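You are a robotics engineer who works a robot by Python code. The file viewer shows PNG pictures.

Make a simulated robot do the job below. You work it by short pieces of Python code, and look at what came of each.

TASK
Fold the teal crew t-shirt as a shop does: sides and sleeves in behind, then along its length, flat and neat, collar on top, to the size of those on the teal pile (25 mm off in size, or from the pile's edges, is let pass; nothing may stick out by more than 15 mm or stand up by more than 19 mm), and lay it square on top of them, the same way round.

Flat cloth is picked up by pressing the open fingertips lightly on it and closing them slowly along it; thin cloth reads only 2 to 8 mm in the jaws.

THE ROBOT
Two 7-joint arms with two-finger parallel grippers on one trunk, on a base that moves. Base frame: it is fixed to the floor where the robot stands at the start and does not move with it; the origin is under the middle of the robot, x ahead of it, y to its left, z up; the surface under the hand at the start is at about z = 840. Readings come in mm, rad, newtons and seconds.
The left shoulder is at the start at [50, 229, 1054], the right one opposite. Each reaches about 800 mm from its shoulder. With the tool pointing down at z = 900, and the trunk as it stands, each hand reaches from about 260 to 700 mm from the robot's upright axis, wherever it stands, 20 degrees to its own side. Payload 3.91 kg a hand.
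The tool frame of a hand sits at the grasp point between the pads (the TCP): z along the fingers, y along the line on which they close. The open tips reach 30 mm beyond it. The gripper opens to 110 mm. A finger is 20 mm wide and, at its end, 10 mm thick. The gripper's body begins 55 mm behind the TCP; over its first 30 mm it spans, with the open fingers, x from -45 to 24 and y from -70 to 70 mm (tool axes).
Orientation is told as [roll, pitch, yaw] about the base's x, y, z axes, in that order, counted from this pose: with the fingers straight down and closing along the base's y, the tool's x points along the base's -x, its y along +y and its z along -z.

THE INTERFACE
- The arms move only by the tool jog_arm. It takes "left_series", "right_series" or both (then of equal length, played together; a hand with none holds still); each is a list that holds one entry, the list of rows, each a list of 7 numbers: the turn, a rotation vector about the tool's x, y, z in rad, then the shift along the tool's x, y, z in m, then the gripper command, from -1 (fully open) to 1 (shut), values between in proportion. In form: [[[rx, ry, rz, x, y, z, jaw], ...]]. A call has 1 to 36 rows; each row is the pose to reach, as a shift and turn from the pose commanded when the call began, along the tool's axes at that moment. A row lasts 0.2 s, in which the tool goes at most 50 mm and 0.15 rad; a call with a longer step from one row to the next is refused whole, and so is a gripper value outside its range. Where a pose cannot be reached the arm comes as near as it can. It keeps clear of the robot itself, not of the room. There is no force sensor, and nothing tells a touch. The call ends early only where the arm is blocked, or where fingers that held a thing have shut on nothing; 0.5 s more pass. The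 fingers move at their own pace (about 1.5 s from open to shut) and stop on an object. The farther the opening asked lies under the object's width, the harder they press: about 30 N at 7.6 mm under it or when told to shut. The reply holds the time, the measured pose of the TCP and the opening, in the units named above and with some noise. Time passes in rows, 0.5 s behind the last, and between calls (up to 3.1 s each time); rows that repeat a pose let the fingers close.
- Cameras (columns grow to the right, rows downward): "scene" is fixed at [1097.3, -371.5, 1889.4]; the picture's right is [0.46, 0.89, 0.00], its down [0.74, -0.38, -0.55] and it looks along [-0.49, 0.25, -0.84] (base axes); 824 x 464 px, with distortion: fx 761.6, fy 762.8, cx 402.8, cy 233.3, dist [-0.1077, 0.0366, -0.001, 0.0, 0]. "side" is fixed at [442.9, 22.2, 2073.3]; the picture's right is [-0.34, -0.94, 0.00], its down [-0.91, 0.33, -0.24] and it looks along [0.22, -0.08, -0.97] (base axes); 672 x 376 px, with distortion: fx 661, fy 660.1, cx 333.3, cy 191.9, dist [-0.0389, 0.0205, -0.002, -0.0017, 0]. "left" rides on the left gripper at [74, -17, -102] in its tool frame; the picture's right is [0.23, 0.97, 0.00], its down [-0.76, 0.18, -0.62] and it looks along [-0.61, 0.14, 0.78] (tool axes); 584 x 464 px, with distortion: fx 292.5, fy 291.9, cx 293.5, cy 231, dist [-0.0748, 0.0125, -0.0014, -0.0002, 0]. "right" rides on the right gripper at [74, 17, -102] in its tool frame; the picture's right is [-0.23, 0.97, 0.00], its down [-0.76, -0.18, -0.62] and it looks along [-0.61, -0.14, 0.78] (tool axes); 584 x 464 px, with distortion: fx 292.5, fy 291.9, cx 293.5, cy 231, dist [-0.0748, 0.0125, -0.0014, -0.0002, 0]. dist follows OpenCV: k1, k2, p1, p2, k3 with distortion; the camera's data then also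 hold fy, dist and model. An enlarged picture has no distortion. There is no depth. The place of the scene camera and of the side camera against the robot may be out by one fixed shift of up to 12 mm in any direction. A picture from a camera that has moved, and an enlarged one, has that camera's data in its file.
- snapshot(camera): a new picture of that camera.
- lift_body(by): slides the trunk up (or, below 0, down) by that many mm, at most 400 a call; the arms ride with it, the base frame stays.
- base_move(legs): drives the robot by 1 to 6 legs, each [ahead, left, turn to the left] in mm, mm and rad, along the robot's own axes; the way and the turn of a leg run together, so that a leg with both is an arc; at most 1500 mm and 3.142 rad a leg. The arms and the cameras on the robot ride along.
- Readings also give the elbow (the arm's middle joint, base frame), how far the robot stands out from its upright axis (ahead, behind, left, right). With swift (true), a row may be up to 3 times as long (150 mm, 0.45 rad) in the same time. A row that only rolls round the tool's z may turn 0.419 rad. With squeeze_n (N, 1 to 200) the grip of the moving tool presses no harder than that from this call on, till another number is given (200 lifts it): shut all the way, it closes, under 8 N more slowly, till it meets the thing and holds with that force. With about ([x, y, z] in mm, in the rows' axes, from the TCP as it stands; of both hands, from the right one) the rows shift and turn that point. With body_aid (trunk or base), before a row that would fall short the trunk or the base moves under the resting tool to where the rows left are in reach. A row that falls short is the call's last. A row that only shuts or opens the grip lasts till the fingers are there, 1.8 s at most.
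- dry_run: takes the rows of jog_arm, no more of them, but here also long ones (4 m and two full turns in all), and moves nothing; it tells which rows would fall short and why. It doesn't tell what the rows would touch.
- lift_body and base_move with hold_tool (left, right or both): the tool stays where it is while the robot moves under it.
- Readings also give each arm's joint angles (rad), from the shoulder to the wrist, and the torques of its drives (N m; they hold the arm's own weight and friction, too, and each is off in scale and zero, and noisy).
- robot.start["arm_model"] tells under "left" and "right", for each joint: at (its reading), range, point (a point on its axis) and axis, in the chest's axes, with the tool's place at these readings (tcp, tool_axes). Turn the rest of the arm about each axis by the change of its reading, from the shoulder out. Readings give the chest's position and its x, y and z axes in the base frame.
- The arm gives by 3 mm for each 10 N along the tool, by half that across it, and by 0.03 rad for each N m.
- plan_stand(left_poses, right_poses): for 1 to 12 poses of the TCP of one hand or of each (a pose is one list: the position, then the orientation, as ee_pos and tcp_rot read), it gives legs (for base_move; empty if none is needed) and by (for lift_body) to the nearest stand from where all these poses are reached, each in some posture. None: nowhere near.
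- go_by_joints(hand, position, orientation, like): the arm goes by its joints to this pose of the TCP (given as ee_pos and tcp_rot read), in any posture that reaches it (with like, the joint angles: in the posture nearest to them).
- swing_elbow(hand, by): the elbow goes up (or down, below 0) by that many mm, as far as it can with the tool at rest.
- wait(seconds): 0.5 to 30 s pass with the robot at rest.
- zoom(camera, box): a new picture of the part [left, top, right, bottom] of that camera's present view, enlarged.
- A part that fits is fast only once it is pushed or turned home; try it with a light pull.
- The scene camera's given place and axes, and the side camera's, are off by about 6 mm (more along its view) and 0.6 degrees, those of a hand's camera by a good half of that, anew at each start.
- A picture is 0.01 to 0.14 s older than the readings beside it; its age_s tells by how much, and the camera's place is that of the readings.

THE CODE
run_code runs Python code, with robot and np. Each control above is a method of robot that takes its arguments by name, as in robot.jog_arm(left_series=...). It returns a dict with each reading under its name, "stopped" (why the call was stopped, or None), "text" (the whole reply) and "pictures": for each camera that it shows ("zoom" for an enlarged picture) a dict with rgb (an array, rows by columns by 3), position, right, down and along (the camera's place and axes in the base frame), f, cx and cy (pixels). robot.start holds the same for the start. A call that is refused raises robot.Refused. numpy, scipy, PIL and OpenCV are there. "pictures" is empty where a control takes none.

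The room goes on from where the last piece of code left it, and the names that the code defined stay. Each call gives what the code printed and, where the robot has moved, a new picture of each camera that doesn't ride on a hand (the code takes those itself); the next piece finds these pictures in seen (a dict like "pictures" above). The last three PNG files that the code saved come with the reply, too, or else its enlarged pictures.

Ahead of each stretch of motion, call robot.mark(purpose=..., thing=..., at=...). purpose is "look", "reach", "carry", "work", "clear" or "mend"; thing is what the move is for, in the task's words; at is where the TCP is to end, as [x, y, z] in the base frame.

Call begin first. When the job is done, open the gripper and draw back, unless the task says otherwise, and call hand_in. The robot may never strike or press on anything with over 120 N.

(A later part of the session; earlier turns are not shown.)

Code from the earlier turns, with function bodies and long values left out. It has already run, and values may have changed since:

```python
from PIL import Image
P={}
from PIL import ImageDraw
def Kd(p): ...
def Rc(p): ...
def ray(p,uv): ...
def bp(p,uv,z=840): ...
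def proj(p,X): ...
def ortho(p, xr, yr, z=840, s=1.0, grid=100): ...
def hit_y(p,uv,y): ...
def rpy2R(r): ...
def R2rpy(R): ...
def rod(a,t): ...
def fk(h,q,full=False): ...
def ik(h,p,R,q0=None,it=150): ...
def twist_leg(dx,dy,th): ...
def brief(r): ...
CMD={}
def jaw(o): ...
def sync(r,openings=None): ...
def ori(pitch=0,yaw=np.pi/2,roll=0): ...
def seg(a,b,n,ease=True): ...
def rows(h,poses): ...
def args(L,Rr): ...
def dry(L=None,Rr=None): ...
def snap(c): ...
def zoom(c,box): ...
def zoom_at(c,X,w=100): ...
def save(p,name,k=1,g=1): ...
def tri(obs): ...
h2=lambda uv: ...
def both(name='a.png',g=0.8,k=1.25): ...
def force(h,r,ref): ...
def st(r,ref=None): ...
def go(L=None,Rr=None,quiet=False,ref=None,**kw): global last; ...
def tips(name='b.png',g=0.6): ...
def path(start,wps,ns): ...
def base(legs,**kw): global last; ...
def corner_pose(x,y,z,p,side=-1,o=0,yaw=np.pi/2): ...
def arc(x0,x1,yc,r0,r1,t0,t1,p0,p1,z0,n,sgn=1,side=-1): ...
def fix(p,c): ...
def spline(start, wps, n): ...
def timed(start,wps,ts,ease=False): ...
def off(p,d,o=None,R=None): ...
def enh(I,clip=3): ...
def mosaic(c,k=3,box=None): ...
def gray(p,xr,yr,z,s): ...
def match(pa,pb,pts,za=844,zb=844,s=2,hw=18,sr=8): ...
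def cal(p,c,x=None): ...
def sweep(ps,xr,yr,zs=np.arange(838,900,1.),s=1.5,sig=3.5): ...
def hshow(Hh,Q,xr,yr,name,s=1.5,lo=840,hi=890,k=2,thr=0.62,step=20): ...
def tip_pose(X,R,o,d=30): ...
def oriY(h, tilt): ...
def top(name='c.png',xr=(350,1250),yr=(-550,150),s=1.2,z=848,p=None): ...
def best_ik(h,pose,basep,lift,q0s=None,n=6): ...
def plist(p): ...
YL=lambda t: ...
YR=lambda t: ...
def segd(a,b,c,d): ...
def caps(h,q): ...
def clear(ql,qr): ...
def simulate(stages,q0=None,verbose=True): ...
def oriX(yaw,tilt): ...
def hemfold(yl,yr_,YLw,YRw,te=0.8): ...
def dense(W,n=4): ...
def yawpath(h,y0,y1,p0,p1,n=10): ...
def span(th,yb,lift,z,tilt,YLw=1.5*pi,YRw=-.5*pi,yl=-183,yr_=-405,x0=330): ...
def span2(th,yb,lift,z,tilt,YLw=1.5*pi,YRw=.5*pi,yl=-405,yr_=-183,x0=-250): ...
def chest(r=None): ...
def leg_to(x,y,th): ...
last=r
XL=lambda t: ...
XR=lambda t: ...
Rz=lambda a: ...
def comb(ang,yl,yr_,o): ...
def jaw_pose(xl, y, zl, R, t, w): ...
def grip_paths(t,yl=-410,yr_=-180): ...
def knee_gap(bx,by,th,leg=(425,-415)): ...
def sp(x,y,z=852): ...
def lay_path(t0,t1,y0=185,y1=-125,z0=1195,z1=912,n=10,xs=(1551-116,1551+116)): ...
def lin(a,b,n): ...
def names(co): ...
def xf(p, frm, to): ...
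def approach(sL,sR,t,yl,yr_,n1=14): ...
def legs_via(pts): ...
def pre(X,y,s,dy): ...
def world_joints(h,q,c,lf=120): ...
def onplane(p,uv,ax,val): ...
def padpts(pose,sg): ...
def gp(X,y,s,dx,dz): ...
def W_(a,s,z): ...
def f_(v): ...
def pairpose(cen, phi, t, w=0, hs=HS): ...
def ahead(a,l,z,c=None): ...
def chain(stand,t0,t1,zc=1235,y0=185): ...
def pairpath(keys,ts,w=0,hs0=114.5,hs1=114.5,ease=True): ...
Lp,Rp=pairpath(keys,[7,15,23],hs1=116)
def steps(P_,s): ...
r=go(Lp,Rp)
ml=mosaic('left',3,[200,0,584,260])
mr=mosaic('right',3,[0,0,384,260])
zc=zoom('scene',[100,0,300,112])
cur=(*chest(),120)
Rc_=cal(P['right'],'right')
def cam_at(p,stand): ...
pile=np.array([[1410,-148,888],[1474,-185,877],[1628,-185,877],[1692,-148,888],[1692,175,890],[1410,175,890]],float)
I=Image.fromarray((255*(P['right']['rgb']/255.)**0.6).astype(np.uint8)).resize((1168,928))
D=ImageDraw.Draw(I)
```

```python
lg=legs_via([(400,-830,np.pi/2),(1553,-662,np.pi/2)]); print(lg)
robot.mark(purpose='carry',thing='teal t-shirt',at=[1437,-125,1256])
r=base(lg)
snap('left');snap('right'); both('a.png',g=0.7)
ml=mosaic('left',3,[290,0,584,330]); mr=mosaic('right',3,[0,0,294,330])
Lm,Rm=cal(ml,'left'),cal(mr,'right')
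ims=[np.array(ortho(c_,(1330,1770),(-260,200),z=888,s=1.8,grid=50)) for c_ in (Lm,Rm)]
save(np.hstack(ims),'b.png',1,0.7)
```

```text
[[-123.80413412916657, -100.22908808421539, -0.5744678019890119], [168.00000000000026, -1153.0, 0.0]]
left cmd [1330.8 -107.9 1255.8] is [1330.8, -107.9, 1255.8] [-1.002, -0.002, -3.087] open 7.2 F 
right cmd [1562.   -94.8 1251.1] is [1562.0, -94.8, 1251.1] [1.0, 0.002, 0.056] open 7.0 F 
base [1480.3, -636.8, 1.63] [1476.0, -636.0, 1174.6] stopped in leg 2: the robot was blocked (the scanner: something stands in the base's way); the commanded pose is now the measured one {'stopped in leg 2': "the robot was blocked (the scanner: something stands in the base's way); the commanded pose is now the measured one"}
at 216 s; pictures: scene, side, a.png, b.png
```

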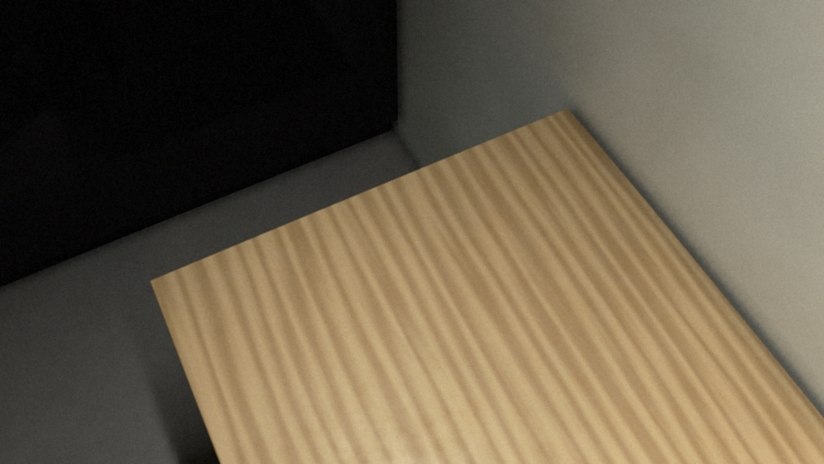

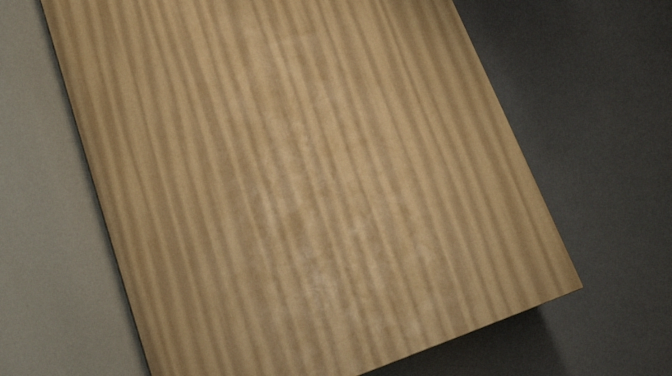

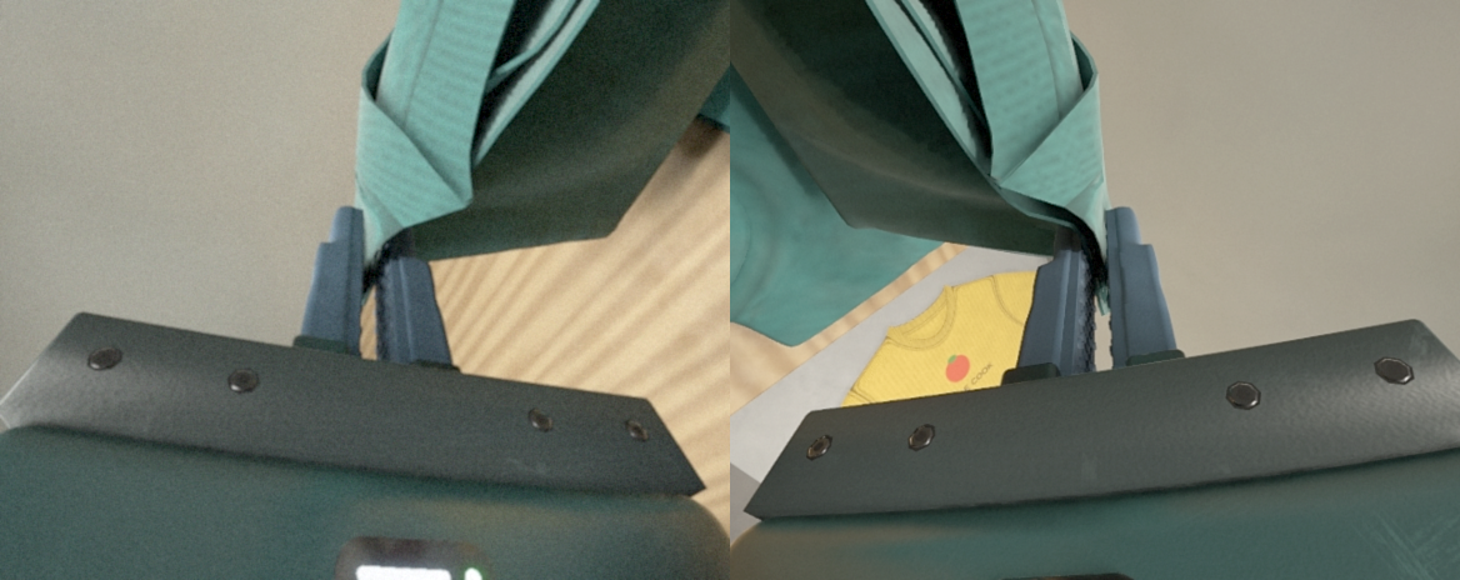

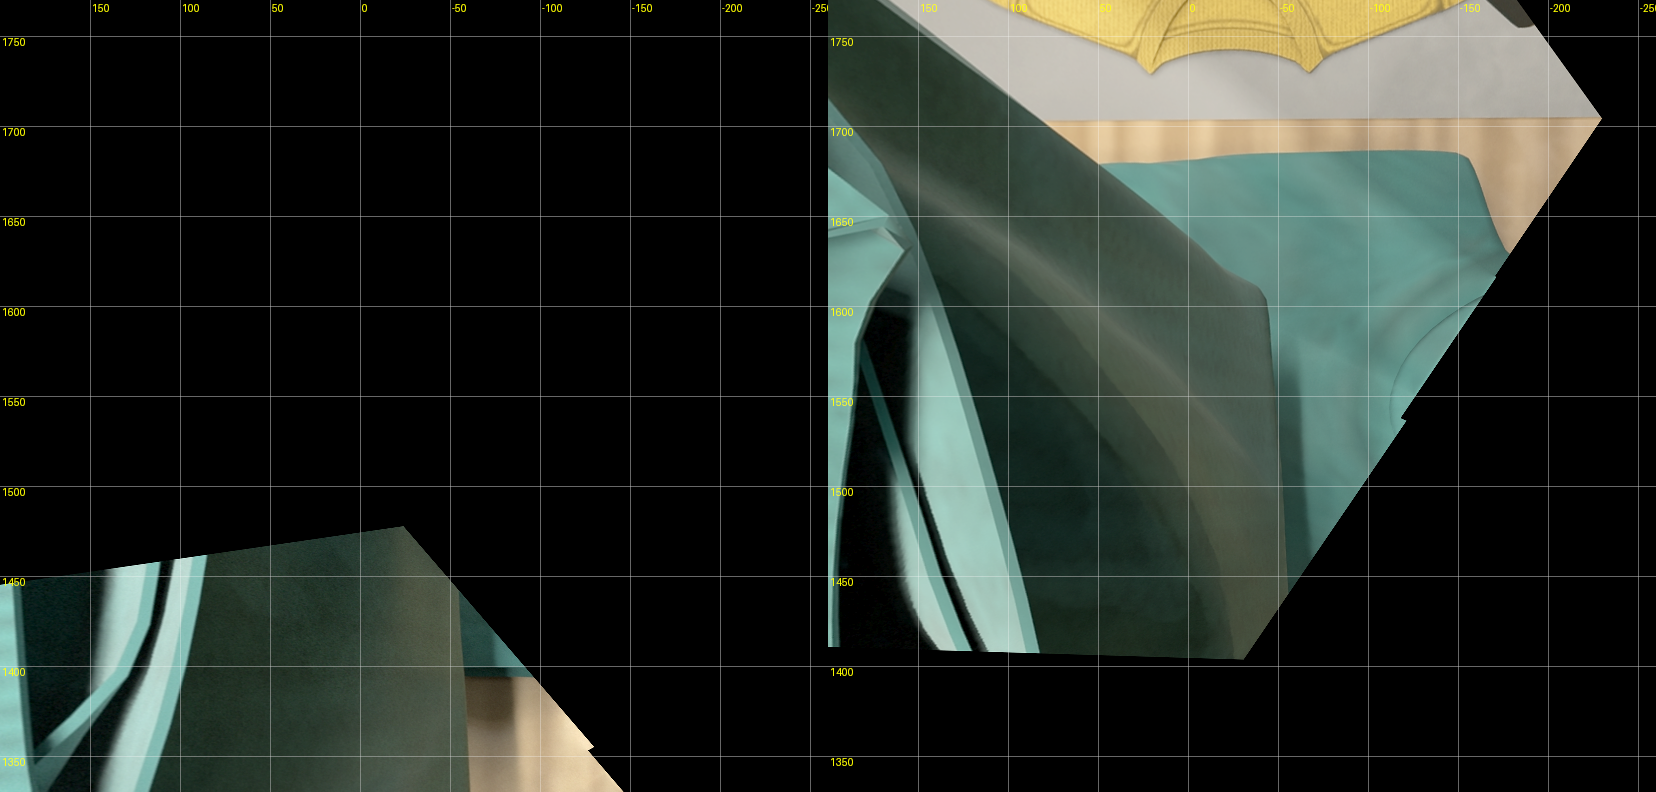

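```python
cur=(*chest(),120); print(cur,last['chest position'])
save(ml,'a.png',0.8,0.6); save(mr,'b.png',0.8,0.6)
for z in (940,955,970):
    print(z,bp(cal(P['left'],'left'),[np.array([609,236])/1.25],z).round(),bp(cal(P['right'],'right'),[np.array([850-730,226])/1.25],z).round())
XC=1545
tipc=lambda:(CMD['left'][0]+30*CMD['left'][1][:,2]+CMD['right'][0]+30*CMD['right'][1][:,2])/2+[0,0,2.5]
dv=CMD['right'][0]-CMD['left'][0]; phi0=np.arctan2(dv[1],dv[0])-np.pi/2; print(tipc(),phi0,np.linalg.norm(dv[:2]))
ph=-np.pi/2
for y0,t0 in ((175,1.15),(175,1.3),(160,1.2)):
    kA=[(tipc(),phi0,-1.0),([1520,60,1232],ph+0.015,-(t0+1)/2),([XC,y0,1205],ph,-t0)]
    A1,B1=pairpath(kA,[3,5],hs0=116,hs1=116)
    kB=[kA[-1],([XC,105,1143],ph,-1.0),([XC,30,1080],ph,-0.7),([XC,-85,963],ph,-0.6),([XC,-128,915],ph,-0.85)]
    A2,B2=pairpath(kB,[3,6,11,14],hs0=116,hs1=116)
    A3=[off(A2[-1],[0,-30,0]),off(A2[-1],[0,-60,15])]; B3=[off(B2[-1],[0,-30,0]),off(B2[-1],[0,-60,15])]
    print(y0,t0); d=dry(A1+A2+A3,B1+B2+B3); simulate([('ext',cur,A1,B1),('lay',cur,A2+A3,B2+B3)])
```

```text
(np.float64(1476.0), np.float64(-636.0), np.float64(1.6244200145083685), 120) [1476.0, -636.0, 1174.6]
940 [[1283.  -77.  940.]] [[1593.  -57.  940.]]
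955 [[1288.  -81.  955.]] [[1589.  -61.  955.]]
970 [[1293.  -85.  970.]] [[1585.  -66.  970.]]
[1444.97160278  -76.13009037 1239.76622351] -1.514195946411245 231.57083149654238
175 1.15
every row is in reach
   ext err 0.007 0.001 arm-arm 32 torso 136 margin 0.10 0.37 [1.8, -0.3, -1.6, 0.1, -2.0, 0.7, -1.0] [2.0, 0.4, -2.2, 0.9, -1.8, 0.6, -0.6]
   lay err 0.968 0.000 arm-arm 28 torso 122 margin 0.03 0.06 [1.4, -0.4, -1.4, 0.1, -2.0, 1.1, -1.1] [1.9, 0.8, -2.5, 2.4, -2.8, 1.3, 0.5]
175 1.3
every row is in reach
   ext err 0.001 0.001 arm-arm 32 torso 175 margin 0.31 0.34 [1.8, -0.1, -1.7, 0.6, -2.3, 0.7, -0.5] [2.0, 0.4, -2.2, 1.1, -2.3, 0.5, -0.2]
   lay err 0.000 0.000 arm-arm 32 torso 70 margin 0.24 0.06 [1.6, 0.3, -1.9, 2.2, -2.6, 1.6, 0.4] [2.0, 0.8, -2.5, 2.4, -2.8, 1.3, 0.5]
160 1.2
every row is in reach
   ext err 0.001 0.001 arm-arm 32 torso 178 margin 0.33 0.35 [1.8, -0.1, -1.7, 0.6, -2.2, 0.8, -0.6] [2.1, 0.4, -2.2, 1.1, -2.0, 0.6, -0.4]
   lay err 0.000 0.000 arm-arm 32 torso 70 margin 0.25 0.06 [1.6, 0.3, -1.9, 2.2, -2.6, 1.5, 0.4] [1.9, 0.8, -2.5, 2.4, -2.8, 1.3, 0.5]
at 216 s; pictures: scene, side, a.png, b.png
```

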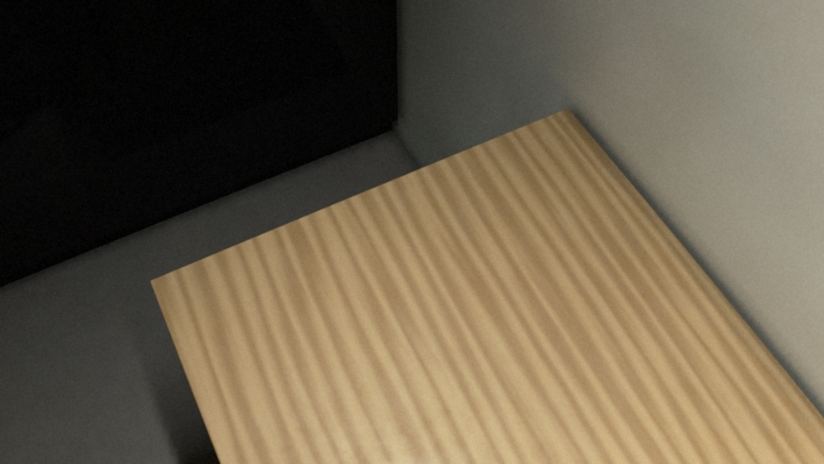

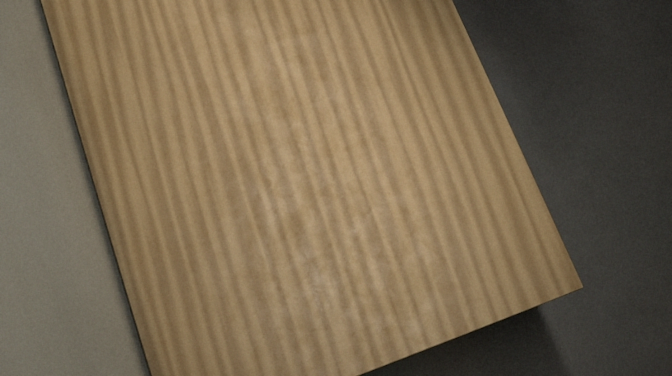

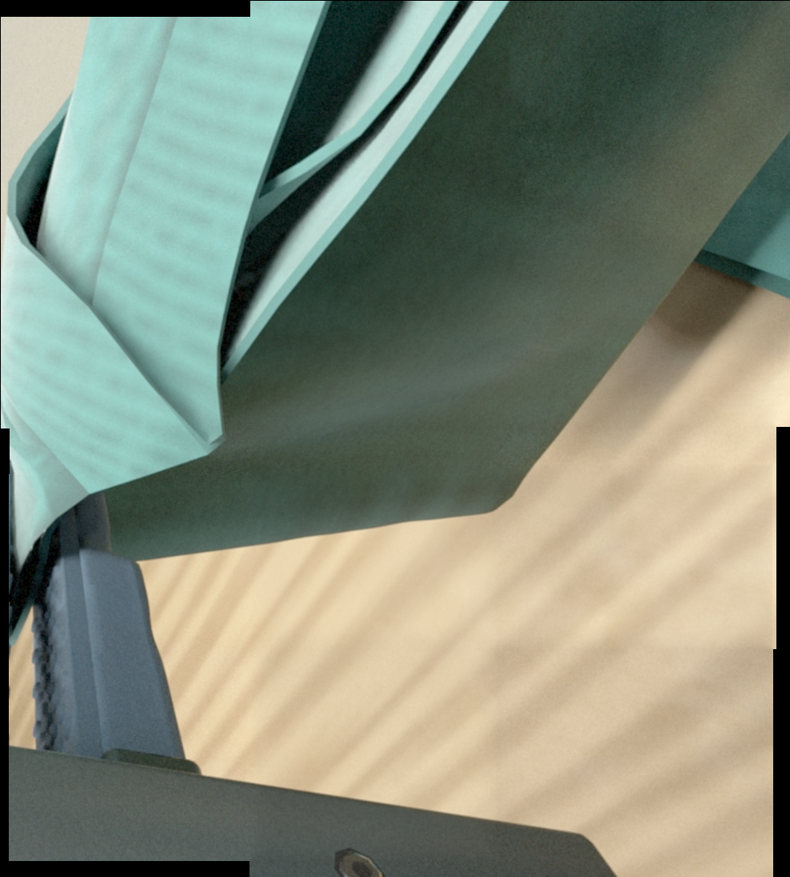

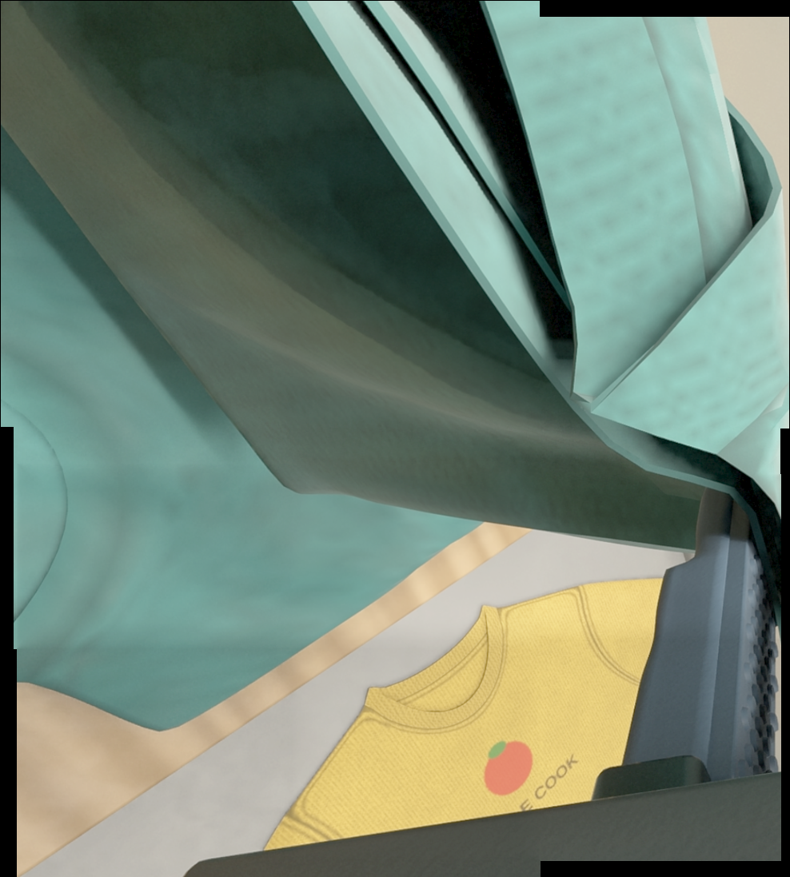

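```python
XC=1546
kA=[(tipc(),phi0,-1.0),([1497,50,1234],ph+0.028,-1.14),([XC,172,1208],ph,-1.28)]
Lp,Rp=pairpath(kA,[7,14],hs0=116,hs1=116)
print(steps(Lp,CMD['left']),steps(Rp,CMD['right']))
d=dry(Lp,Rp)
if 'every row' in d['text']:
    robot.mark(purpose='carry',thing='teal t-shirt',at=[float(v) for v in Lp[-1][0].round()])
    r=go(Lp,Rp)
    snap('left');snap('right'); both('a.png',g=0.7)
    ml=mosaic('left',3,[380,0,584,330]); mr=mosaic('right',3,[0,0,204,330])
    Lm,Rm=cal(ml,'left'),cal(mr,'right')
    ims=[np.array(ortho(c_,(1330,1770),(40,340),z=888,s=2,grid=20)) for c_ in (Lm,Rm)]
    save(np.hstack(ims),'b.png',1,0.7)
```

```text
(25.1, 0.026) (24.0, 0.026)
every row is in reach
left cmd [1430.   143.3 1216.6] is [1430.0, 143.5, 1216.7] [-1.276, 0.002, -3.14] open 7.2 F 
right cmd [1662.   143.3 1211.6] is [1661.6, 143.1, 1212.0] [1.276, 0.0, 0.004] open 7.0 F
at 221 s; pictures: scene, side, a.png, b.png
```

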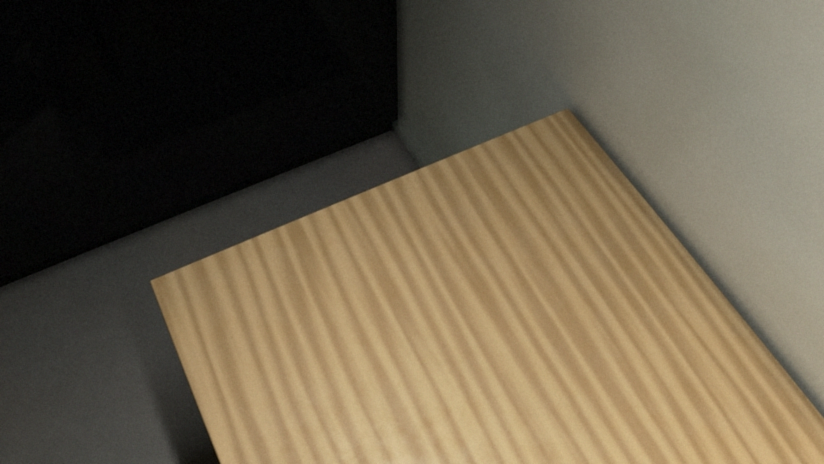

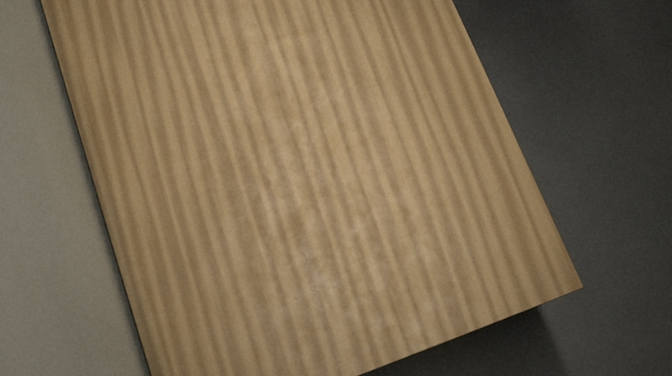

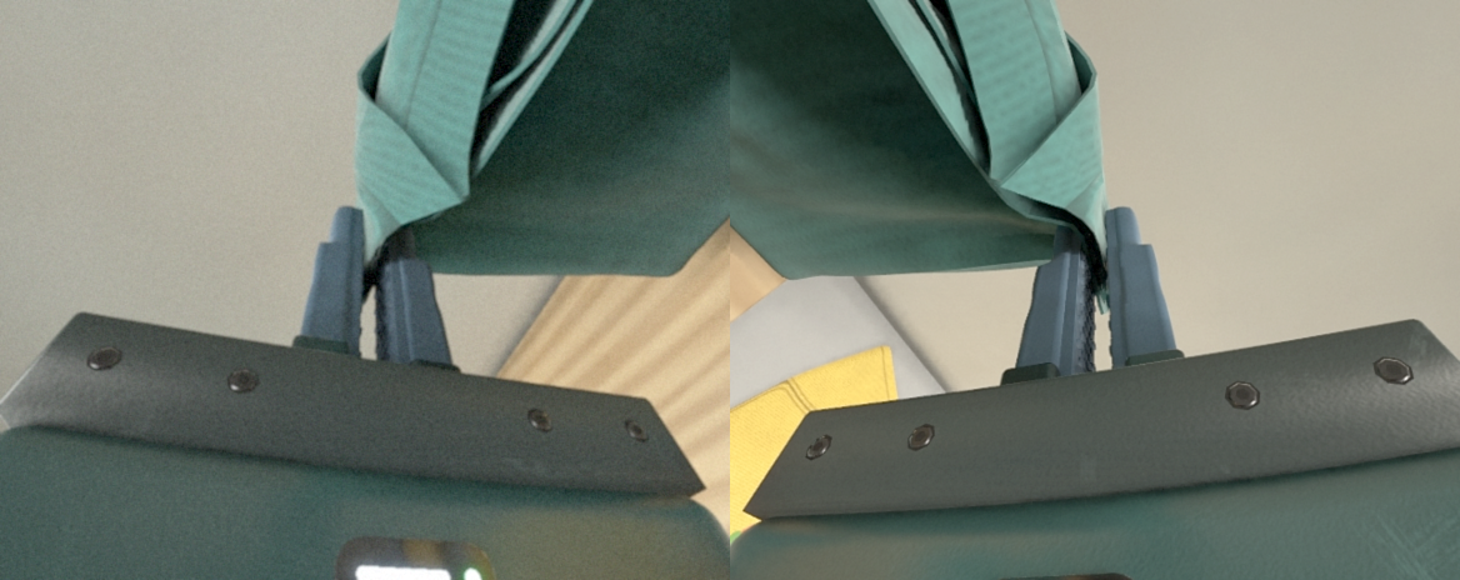

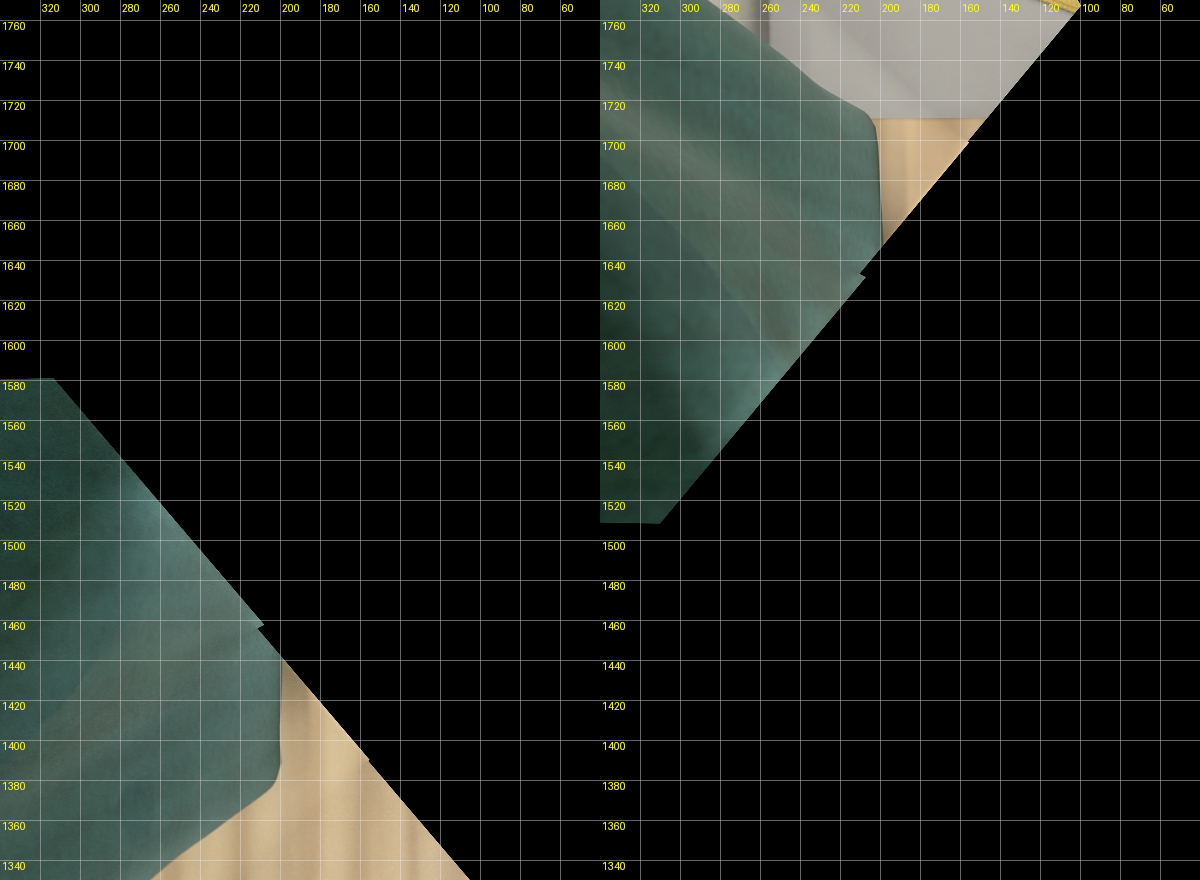

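```python
kB=[kA[-1],([XC,152,1178],ph,-1.24),([XC,105,1146],ph,-1.1),([XC,30,1078],ph,-0.78),([XC,-40,1008],ph,-0.55),([XC,-88,960],ph,-0.5)]
Lp,Rp=pairpath(kB,[3,6,11,16,20],hs0=116,hs1=116)
print(steps(Lp,CMD['left']),steps(Rp,CMD['right']))
d=dry(Lp,Rp)
if 'every row' in d['text']:
    robot.mark(purpose='carry',thing='teal t-shirt',at=[float(v) for v in Lp[-1][0].round()])
    r=go(Lp,Rp)
    snap('left');snap('right'); both('a.png',g=0.7)
    ml=mosaic('left',3,[0,0,584,330]); mr=mosaic('right',3,[0,0,584,330])
    Lm,Rm=cal(ml,'left'),cal(mr,'right')
    save(ml,'b.png',0.8,0.7); save(mr,'c.png',0.8,0.7)
```

```text
(24.0, 0.088) (24.0, 0.088)
every row is in reach
left cmd [1430.  -102.4  986.3] is [1430.1, -102.2, 987.2] [-0.504, 0.0, 3.14] open 7.0 F 
right cmd [1662.  -102.4  981.3] is [1662.3, -101.2, 982.4] [0.497, -0.002, 0.004] open 7.0 F
at 226 s; pictures: scene, side, a.png, b.png, c.png
```

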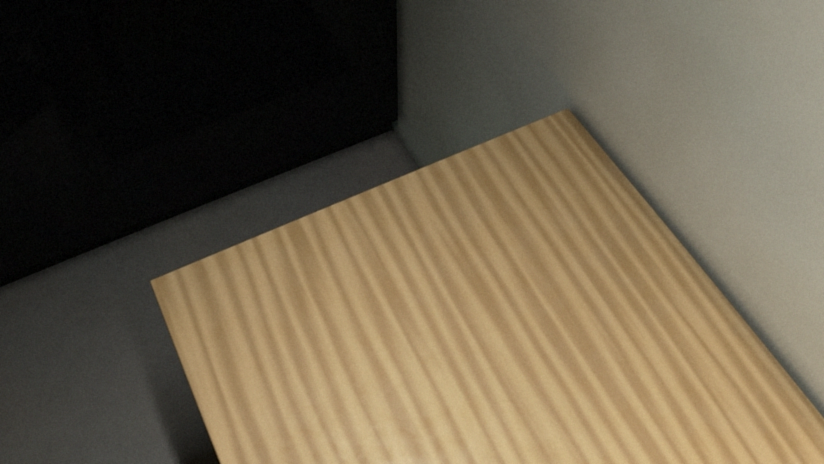

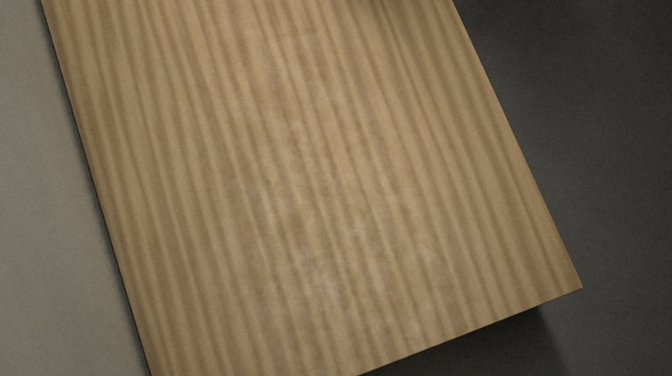

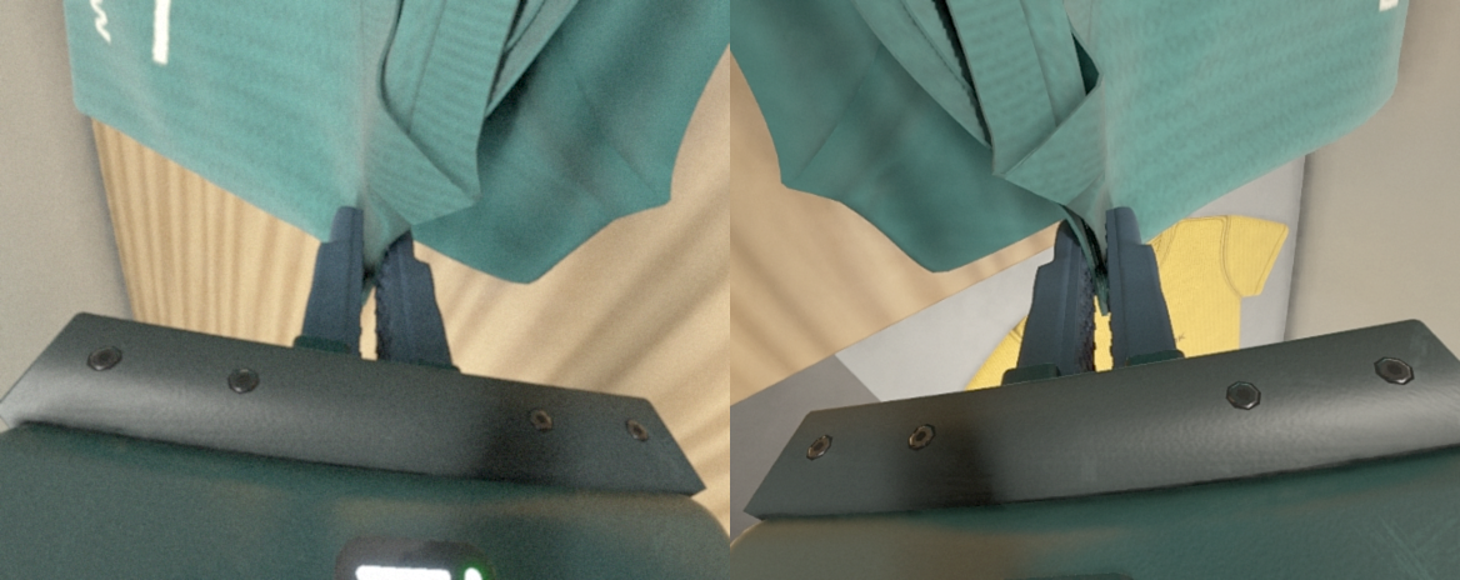

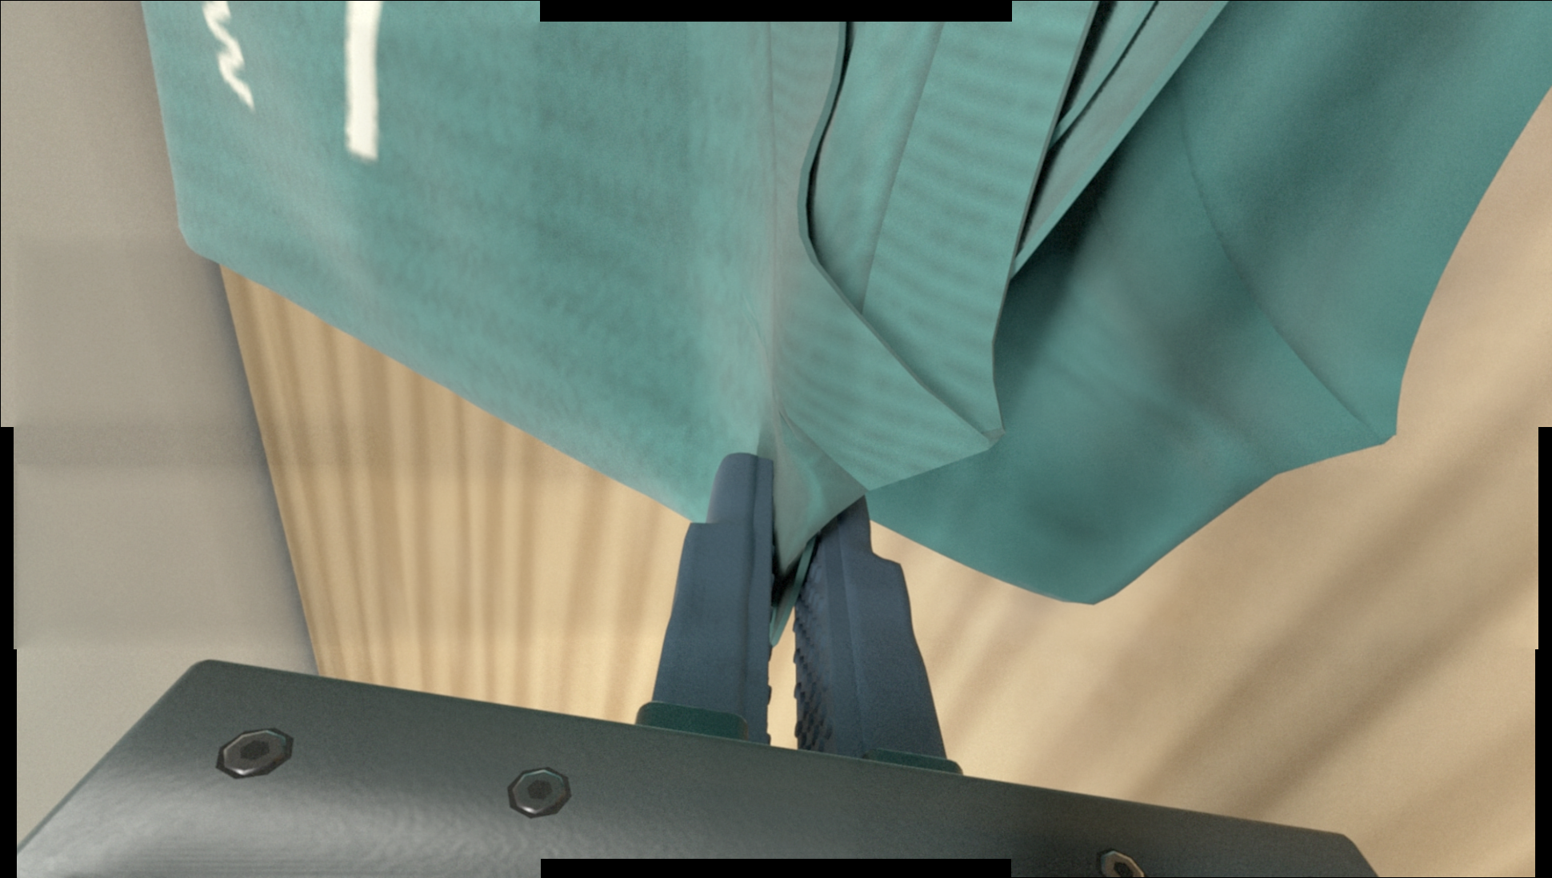

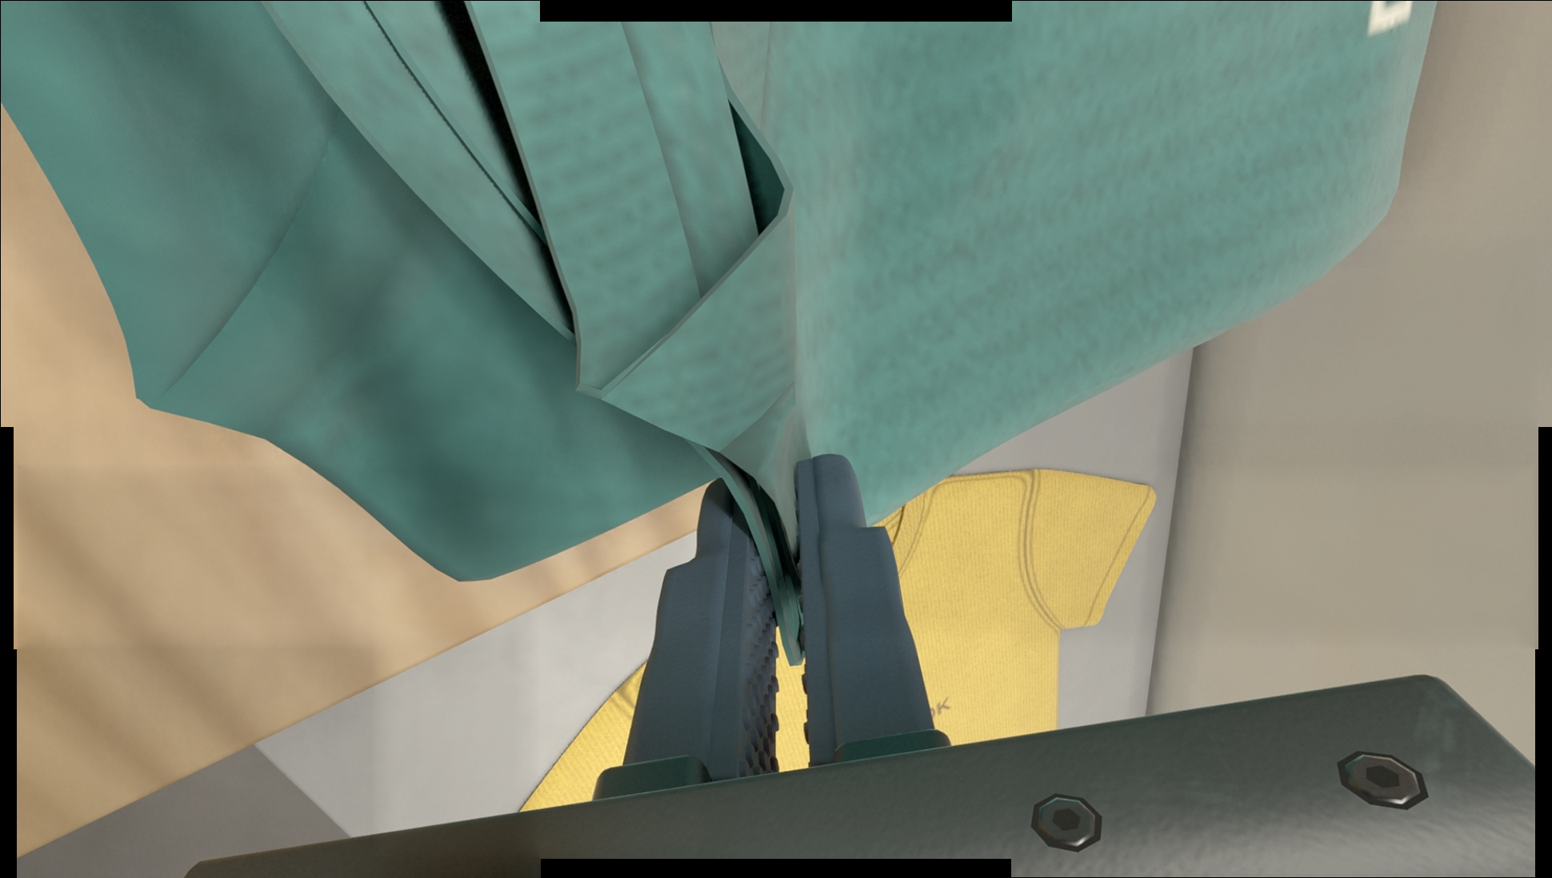

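```python
def pairortho(z,name,xr=(1370,1720),yr=(-230,220),s=2.2,g=0.7):
    a_=np.array(ortho(Lm,xr,yr,z=z,s=s,grid=0)); b_=np.array(ortho(Rm,xr,yr,z=z,s=s,grid=0))
    n=int((xr[1]-XC)*s); im=np.vstack([b_[:n],a_[n:]]); im=(255*(im/255.)**g).astype(np.uint8)
    I=Image.fromarray(im); D=ImageDraw.Draw(I,'RGBA')
    for x in np.arange(np.ceil(xr[0]/20)*20,xr[1],20):
        v=(xr[1]-x)*s; D.line([(0,v),(I.width,v)],fill=(255,255,255,50)); D.text((2,v),str(int(x)),fill=(255,255,0))
    for y in np.arange(np.ceil(yr[0]/20)*20,yr[1],20):
        u=(yr[1]-y)*s; D.line([(u,0),(u,I.height)],fill=(255,255,255,50)); D.text((u+2,2),str(int(y)),fill=(255,255,0))
    I.save(name)
pairortho(884,'a.png'); pairortho(908,'b.png')
k=0.8
for z in (870,880,890):
    print(z,'pile L tip,shoulder',bp(Lm,np.array([[1397,436],[1095,604]])/k,z).round()[:,:2].tolist(),'R',bp(Rm,np.array([[137,398],[462,581]])/k,z).round()[:,:2].tolist())
for x in (1462,1468,1474): print('my L collar tip',onplane(Lm,np.array([[1003,434]])/k,0,x), 'R',onplane(Rm,np.array([[578,388]])/k,0,2*XC-x))
for z in (895,905,915): print(z,'fold corners',bp(Lm,np.array([[185,240]])/k,z).round(),bp(Rm,np.array([[1390,210]])/k,z).round())
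print(Lm['position'],Rm['position'])
```

```text
870 pile L tip,shoulder [[1464.0, -197.0], [1391.0, -161.0]] R [[1618.0, -196.0], [1691.0, -158.0]]
880 pile L tip,shoulder [[1466.0, -194.0], [1397.0, -160.0]] R [[1616.0, -193.0], [1686.0, -157.0]]
890 pile L tip,shoulder [[1468.0, -191.0], [1402.0, -159.0]] R [[1615.0, -190.0], [1681.0, -155.0]]
my L collar tip [[1462.  -123.6  968.1]] R [[1630.  -113.6  943.3]]
my L collar tip [[1468.  -125.4  985.8]] R [[1624.  -116.6  964.1]]
my L collar tip [[1474.  -127.2 1003.5]] R [[1618.  -119.6  985. ]]
895 fold corners [[1375.  247.  895.]] [[1699.  241.  895.]]
905 fold corners [[1382.  227.  905.]] [[1693.  220.  905.]]
915 fold corners [[1389.  206.  915.]] [[1687.  200.  915.]]
[1500.31558032 -134.86986472 1081.2800393 ] [1591.04976831 -133.10563784 1078.69538651]
at 226 s; pictures: a.png, b.png
```

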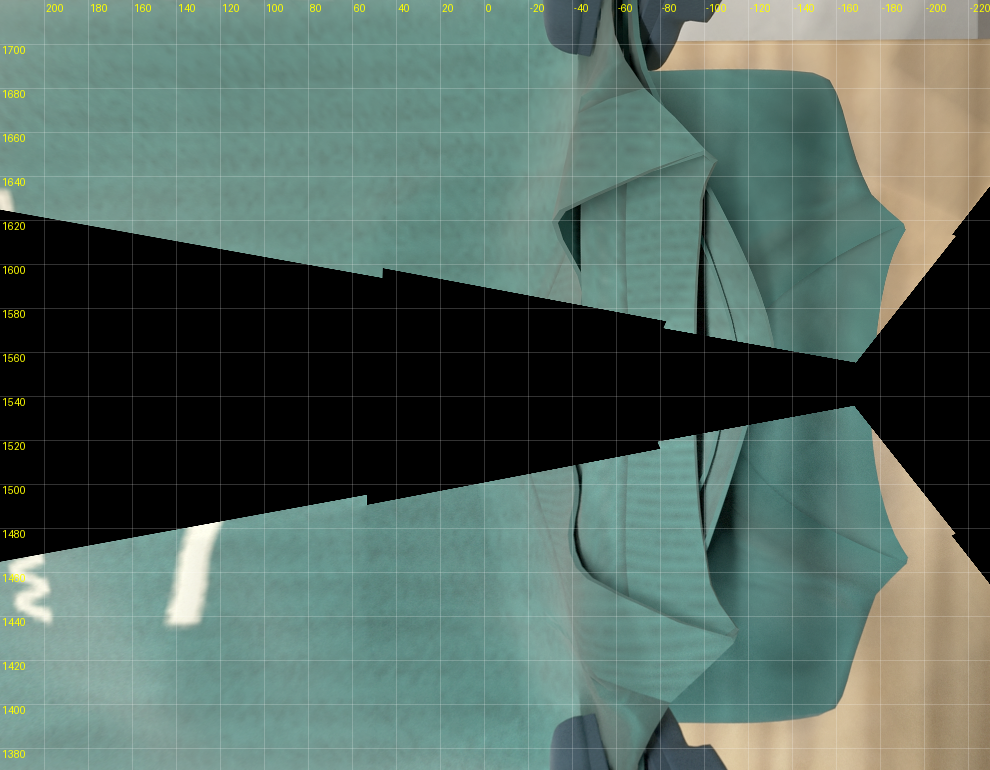

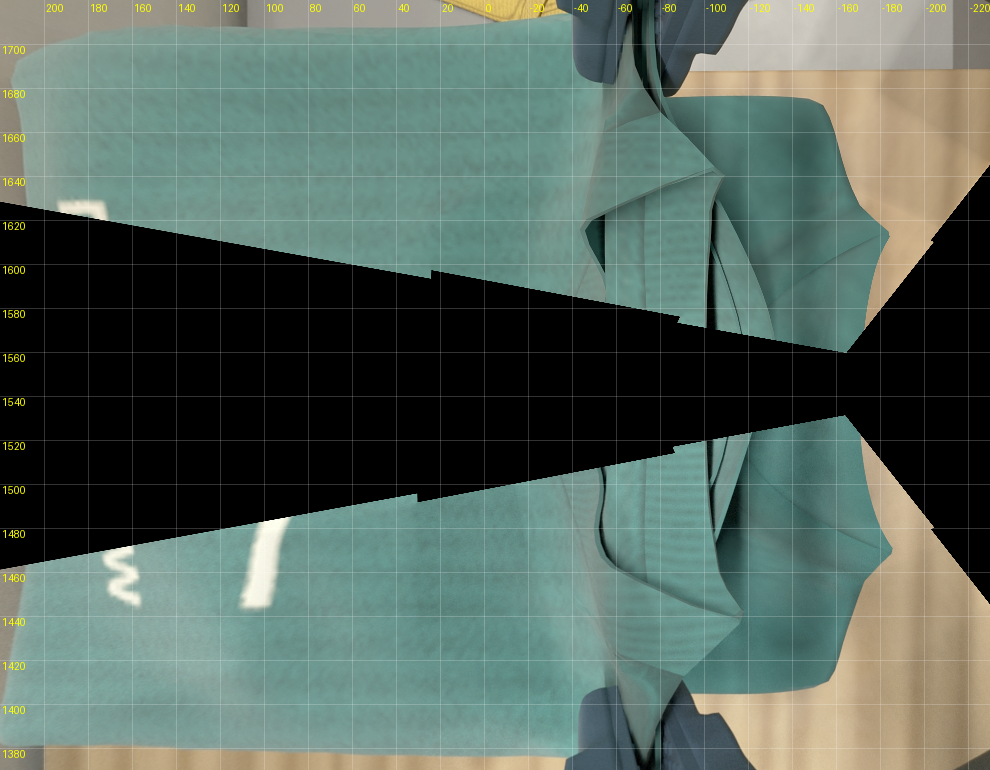

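```python
kC=[kB[-1],([1544.5,-110,935],ph+0.003,-0.52),([1543.5,-126,912],ph+0.006,-0.55)]
Lp,Rp=pairpath(kC,[3,7],hs0=116,hs1=116)
Lx=Lp+[off(Lp[-1],[0,-25,3]),off(Lp[-1],[0,-55,10]),off(Lp[-1],[0,-80,60])]; Rx=Rp+[off(Rp[-1],[0,-25,3]),off(Rp[-1],[0,-55,10]),off(Rp[-1],[0,-80,60])]
d=dry(Lx,Rx); ref0=last
if 'every row' in d['text']:
    robot.mark(purpose='carry',thing='teal t-shirt',at=[float(v) for v in Lp[-1][0].round()])
    r=go(Lp,Rp,ref=ref0)
    snap('left');snap('right'); both('a.png',g=0.7)
    Lm0,Rm0=Lm,Rm
    ml=mosaic('left',3,[0,0,584,330]); mr=mosaic('right',3,[0,0,584,330])
    Lm,Rm=cal(ml,'left'),cal(mr,'right')
    save(ml,'b.png',0.8,0.7); save(mr,'c.png',0.8,0.7)
```

```text
every row is in reach
left cmd [1427.6 -142.4  937.6] is [1427.7, -141.1, 940.7] [-0.557, 0.005, -3.134] open 8.0 F [1.  5.2 2.2]
right cmd [1659.6 -141.   932.6] is [1660.0, -139.9, 935.1] [0.557, 0.0, 0.005] open 7.8 F [-1.8  4.1  4.3]
at 228 s; pictures: scene, side, a.png, b.png, c.png
```

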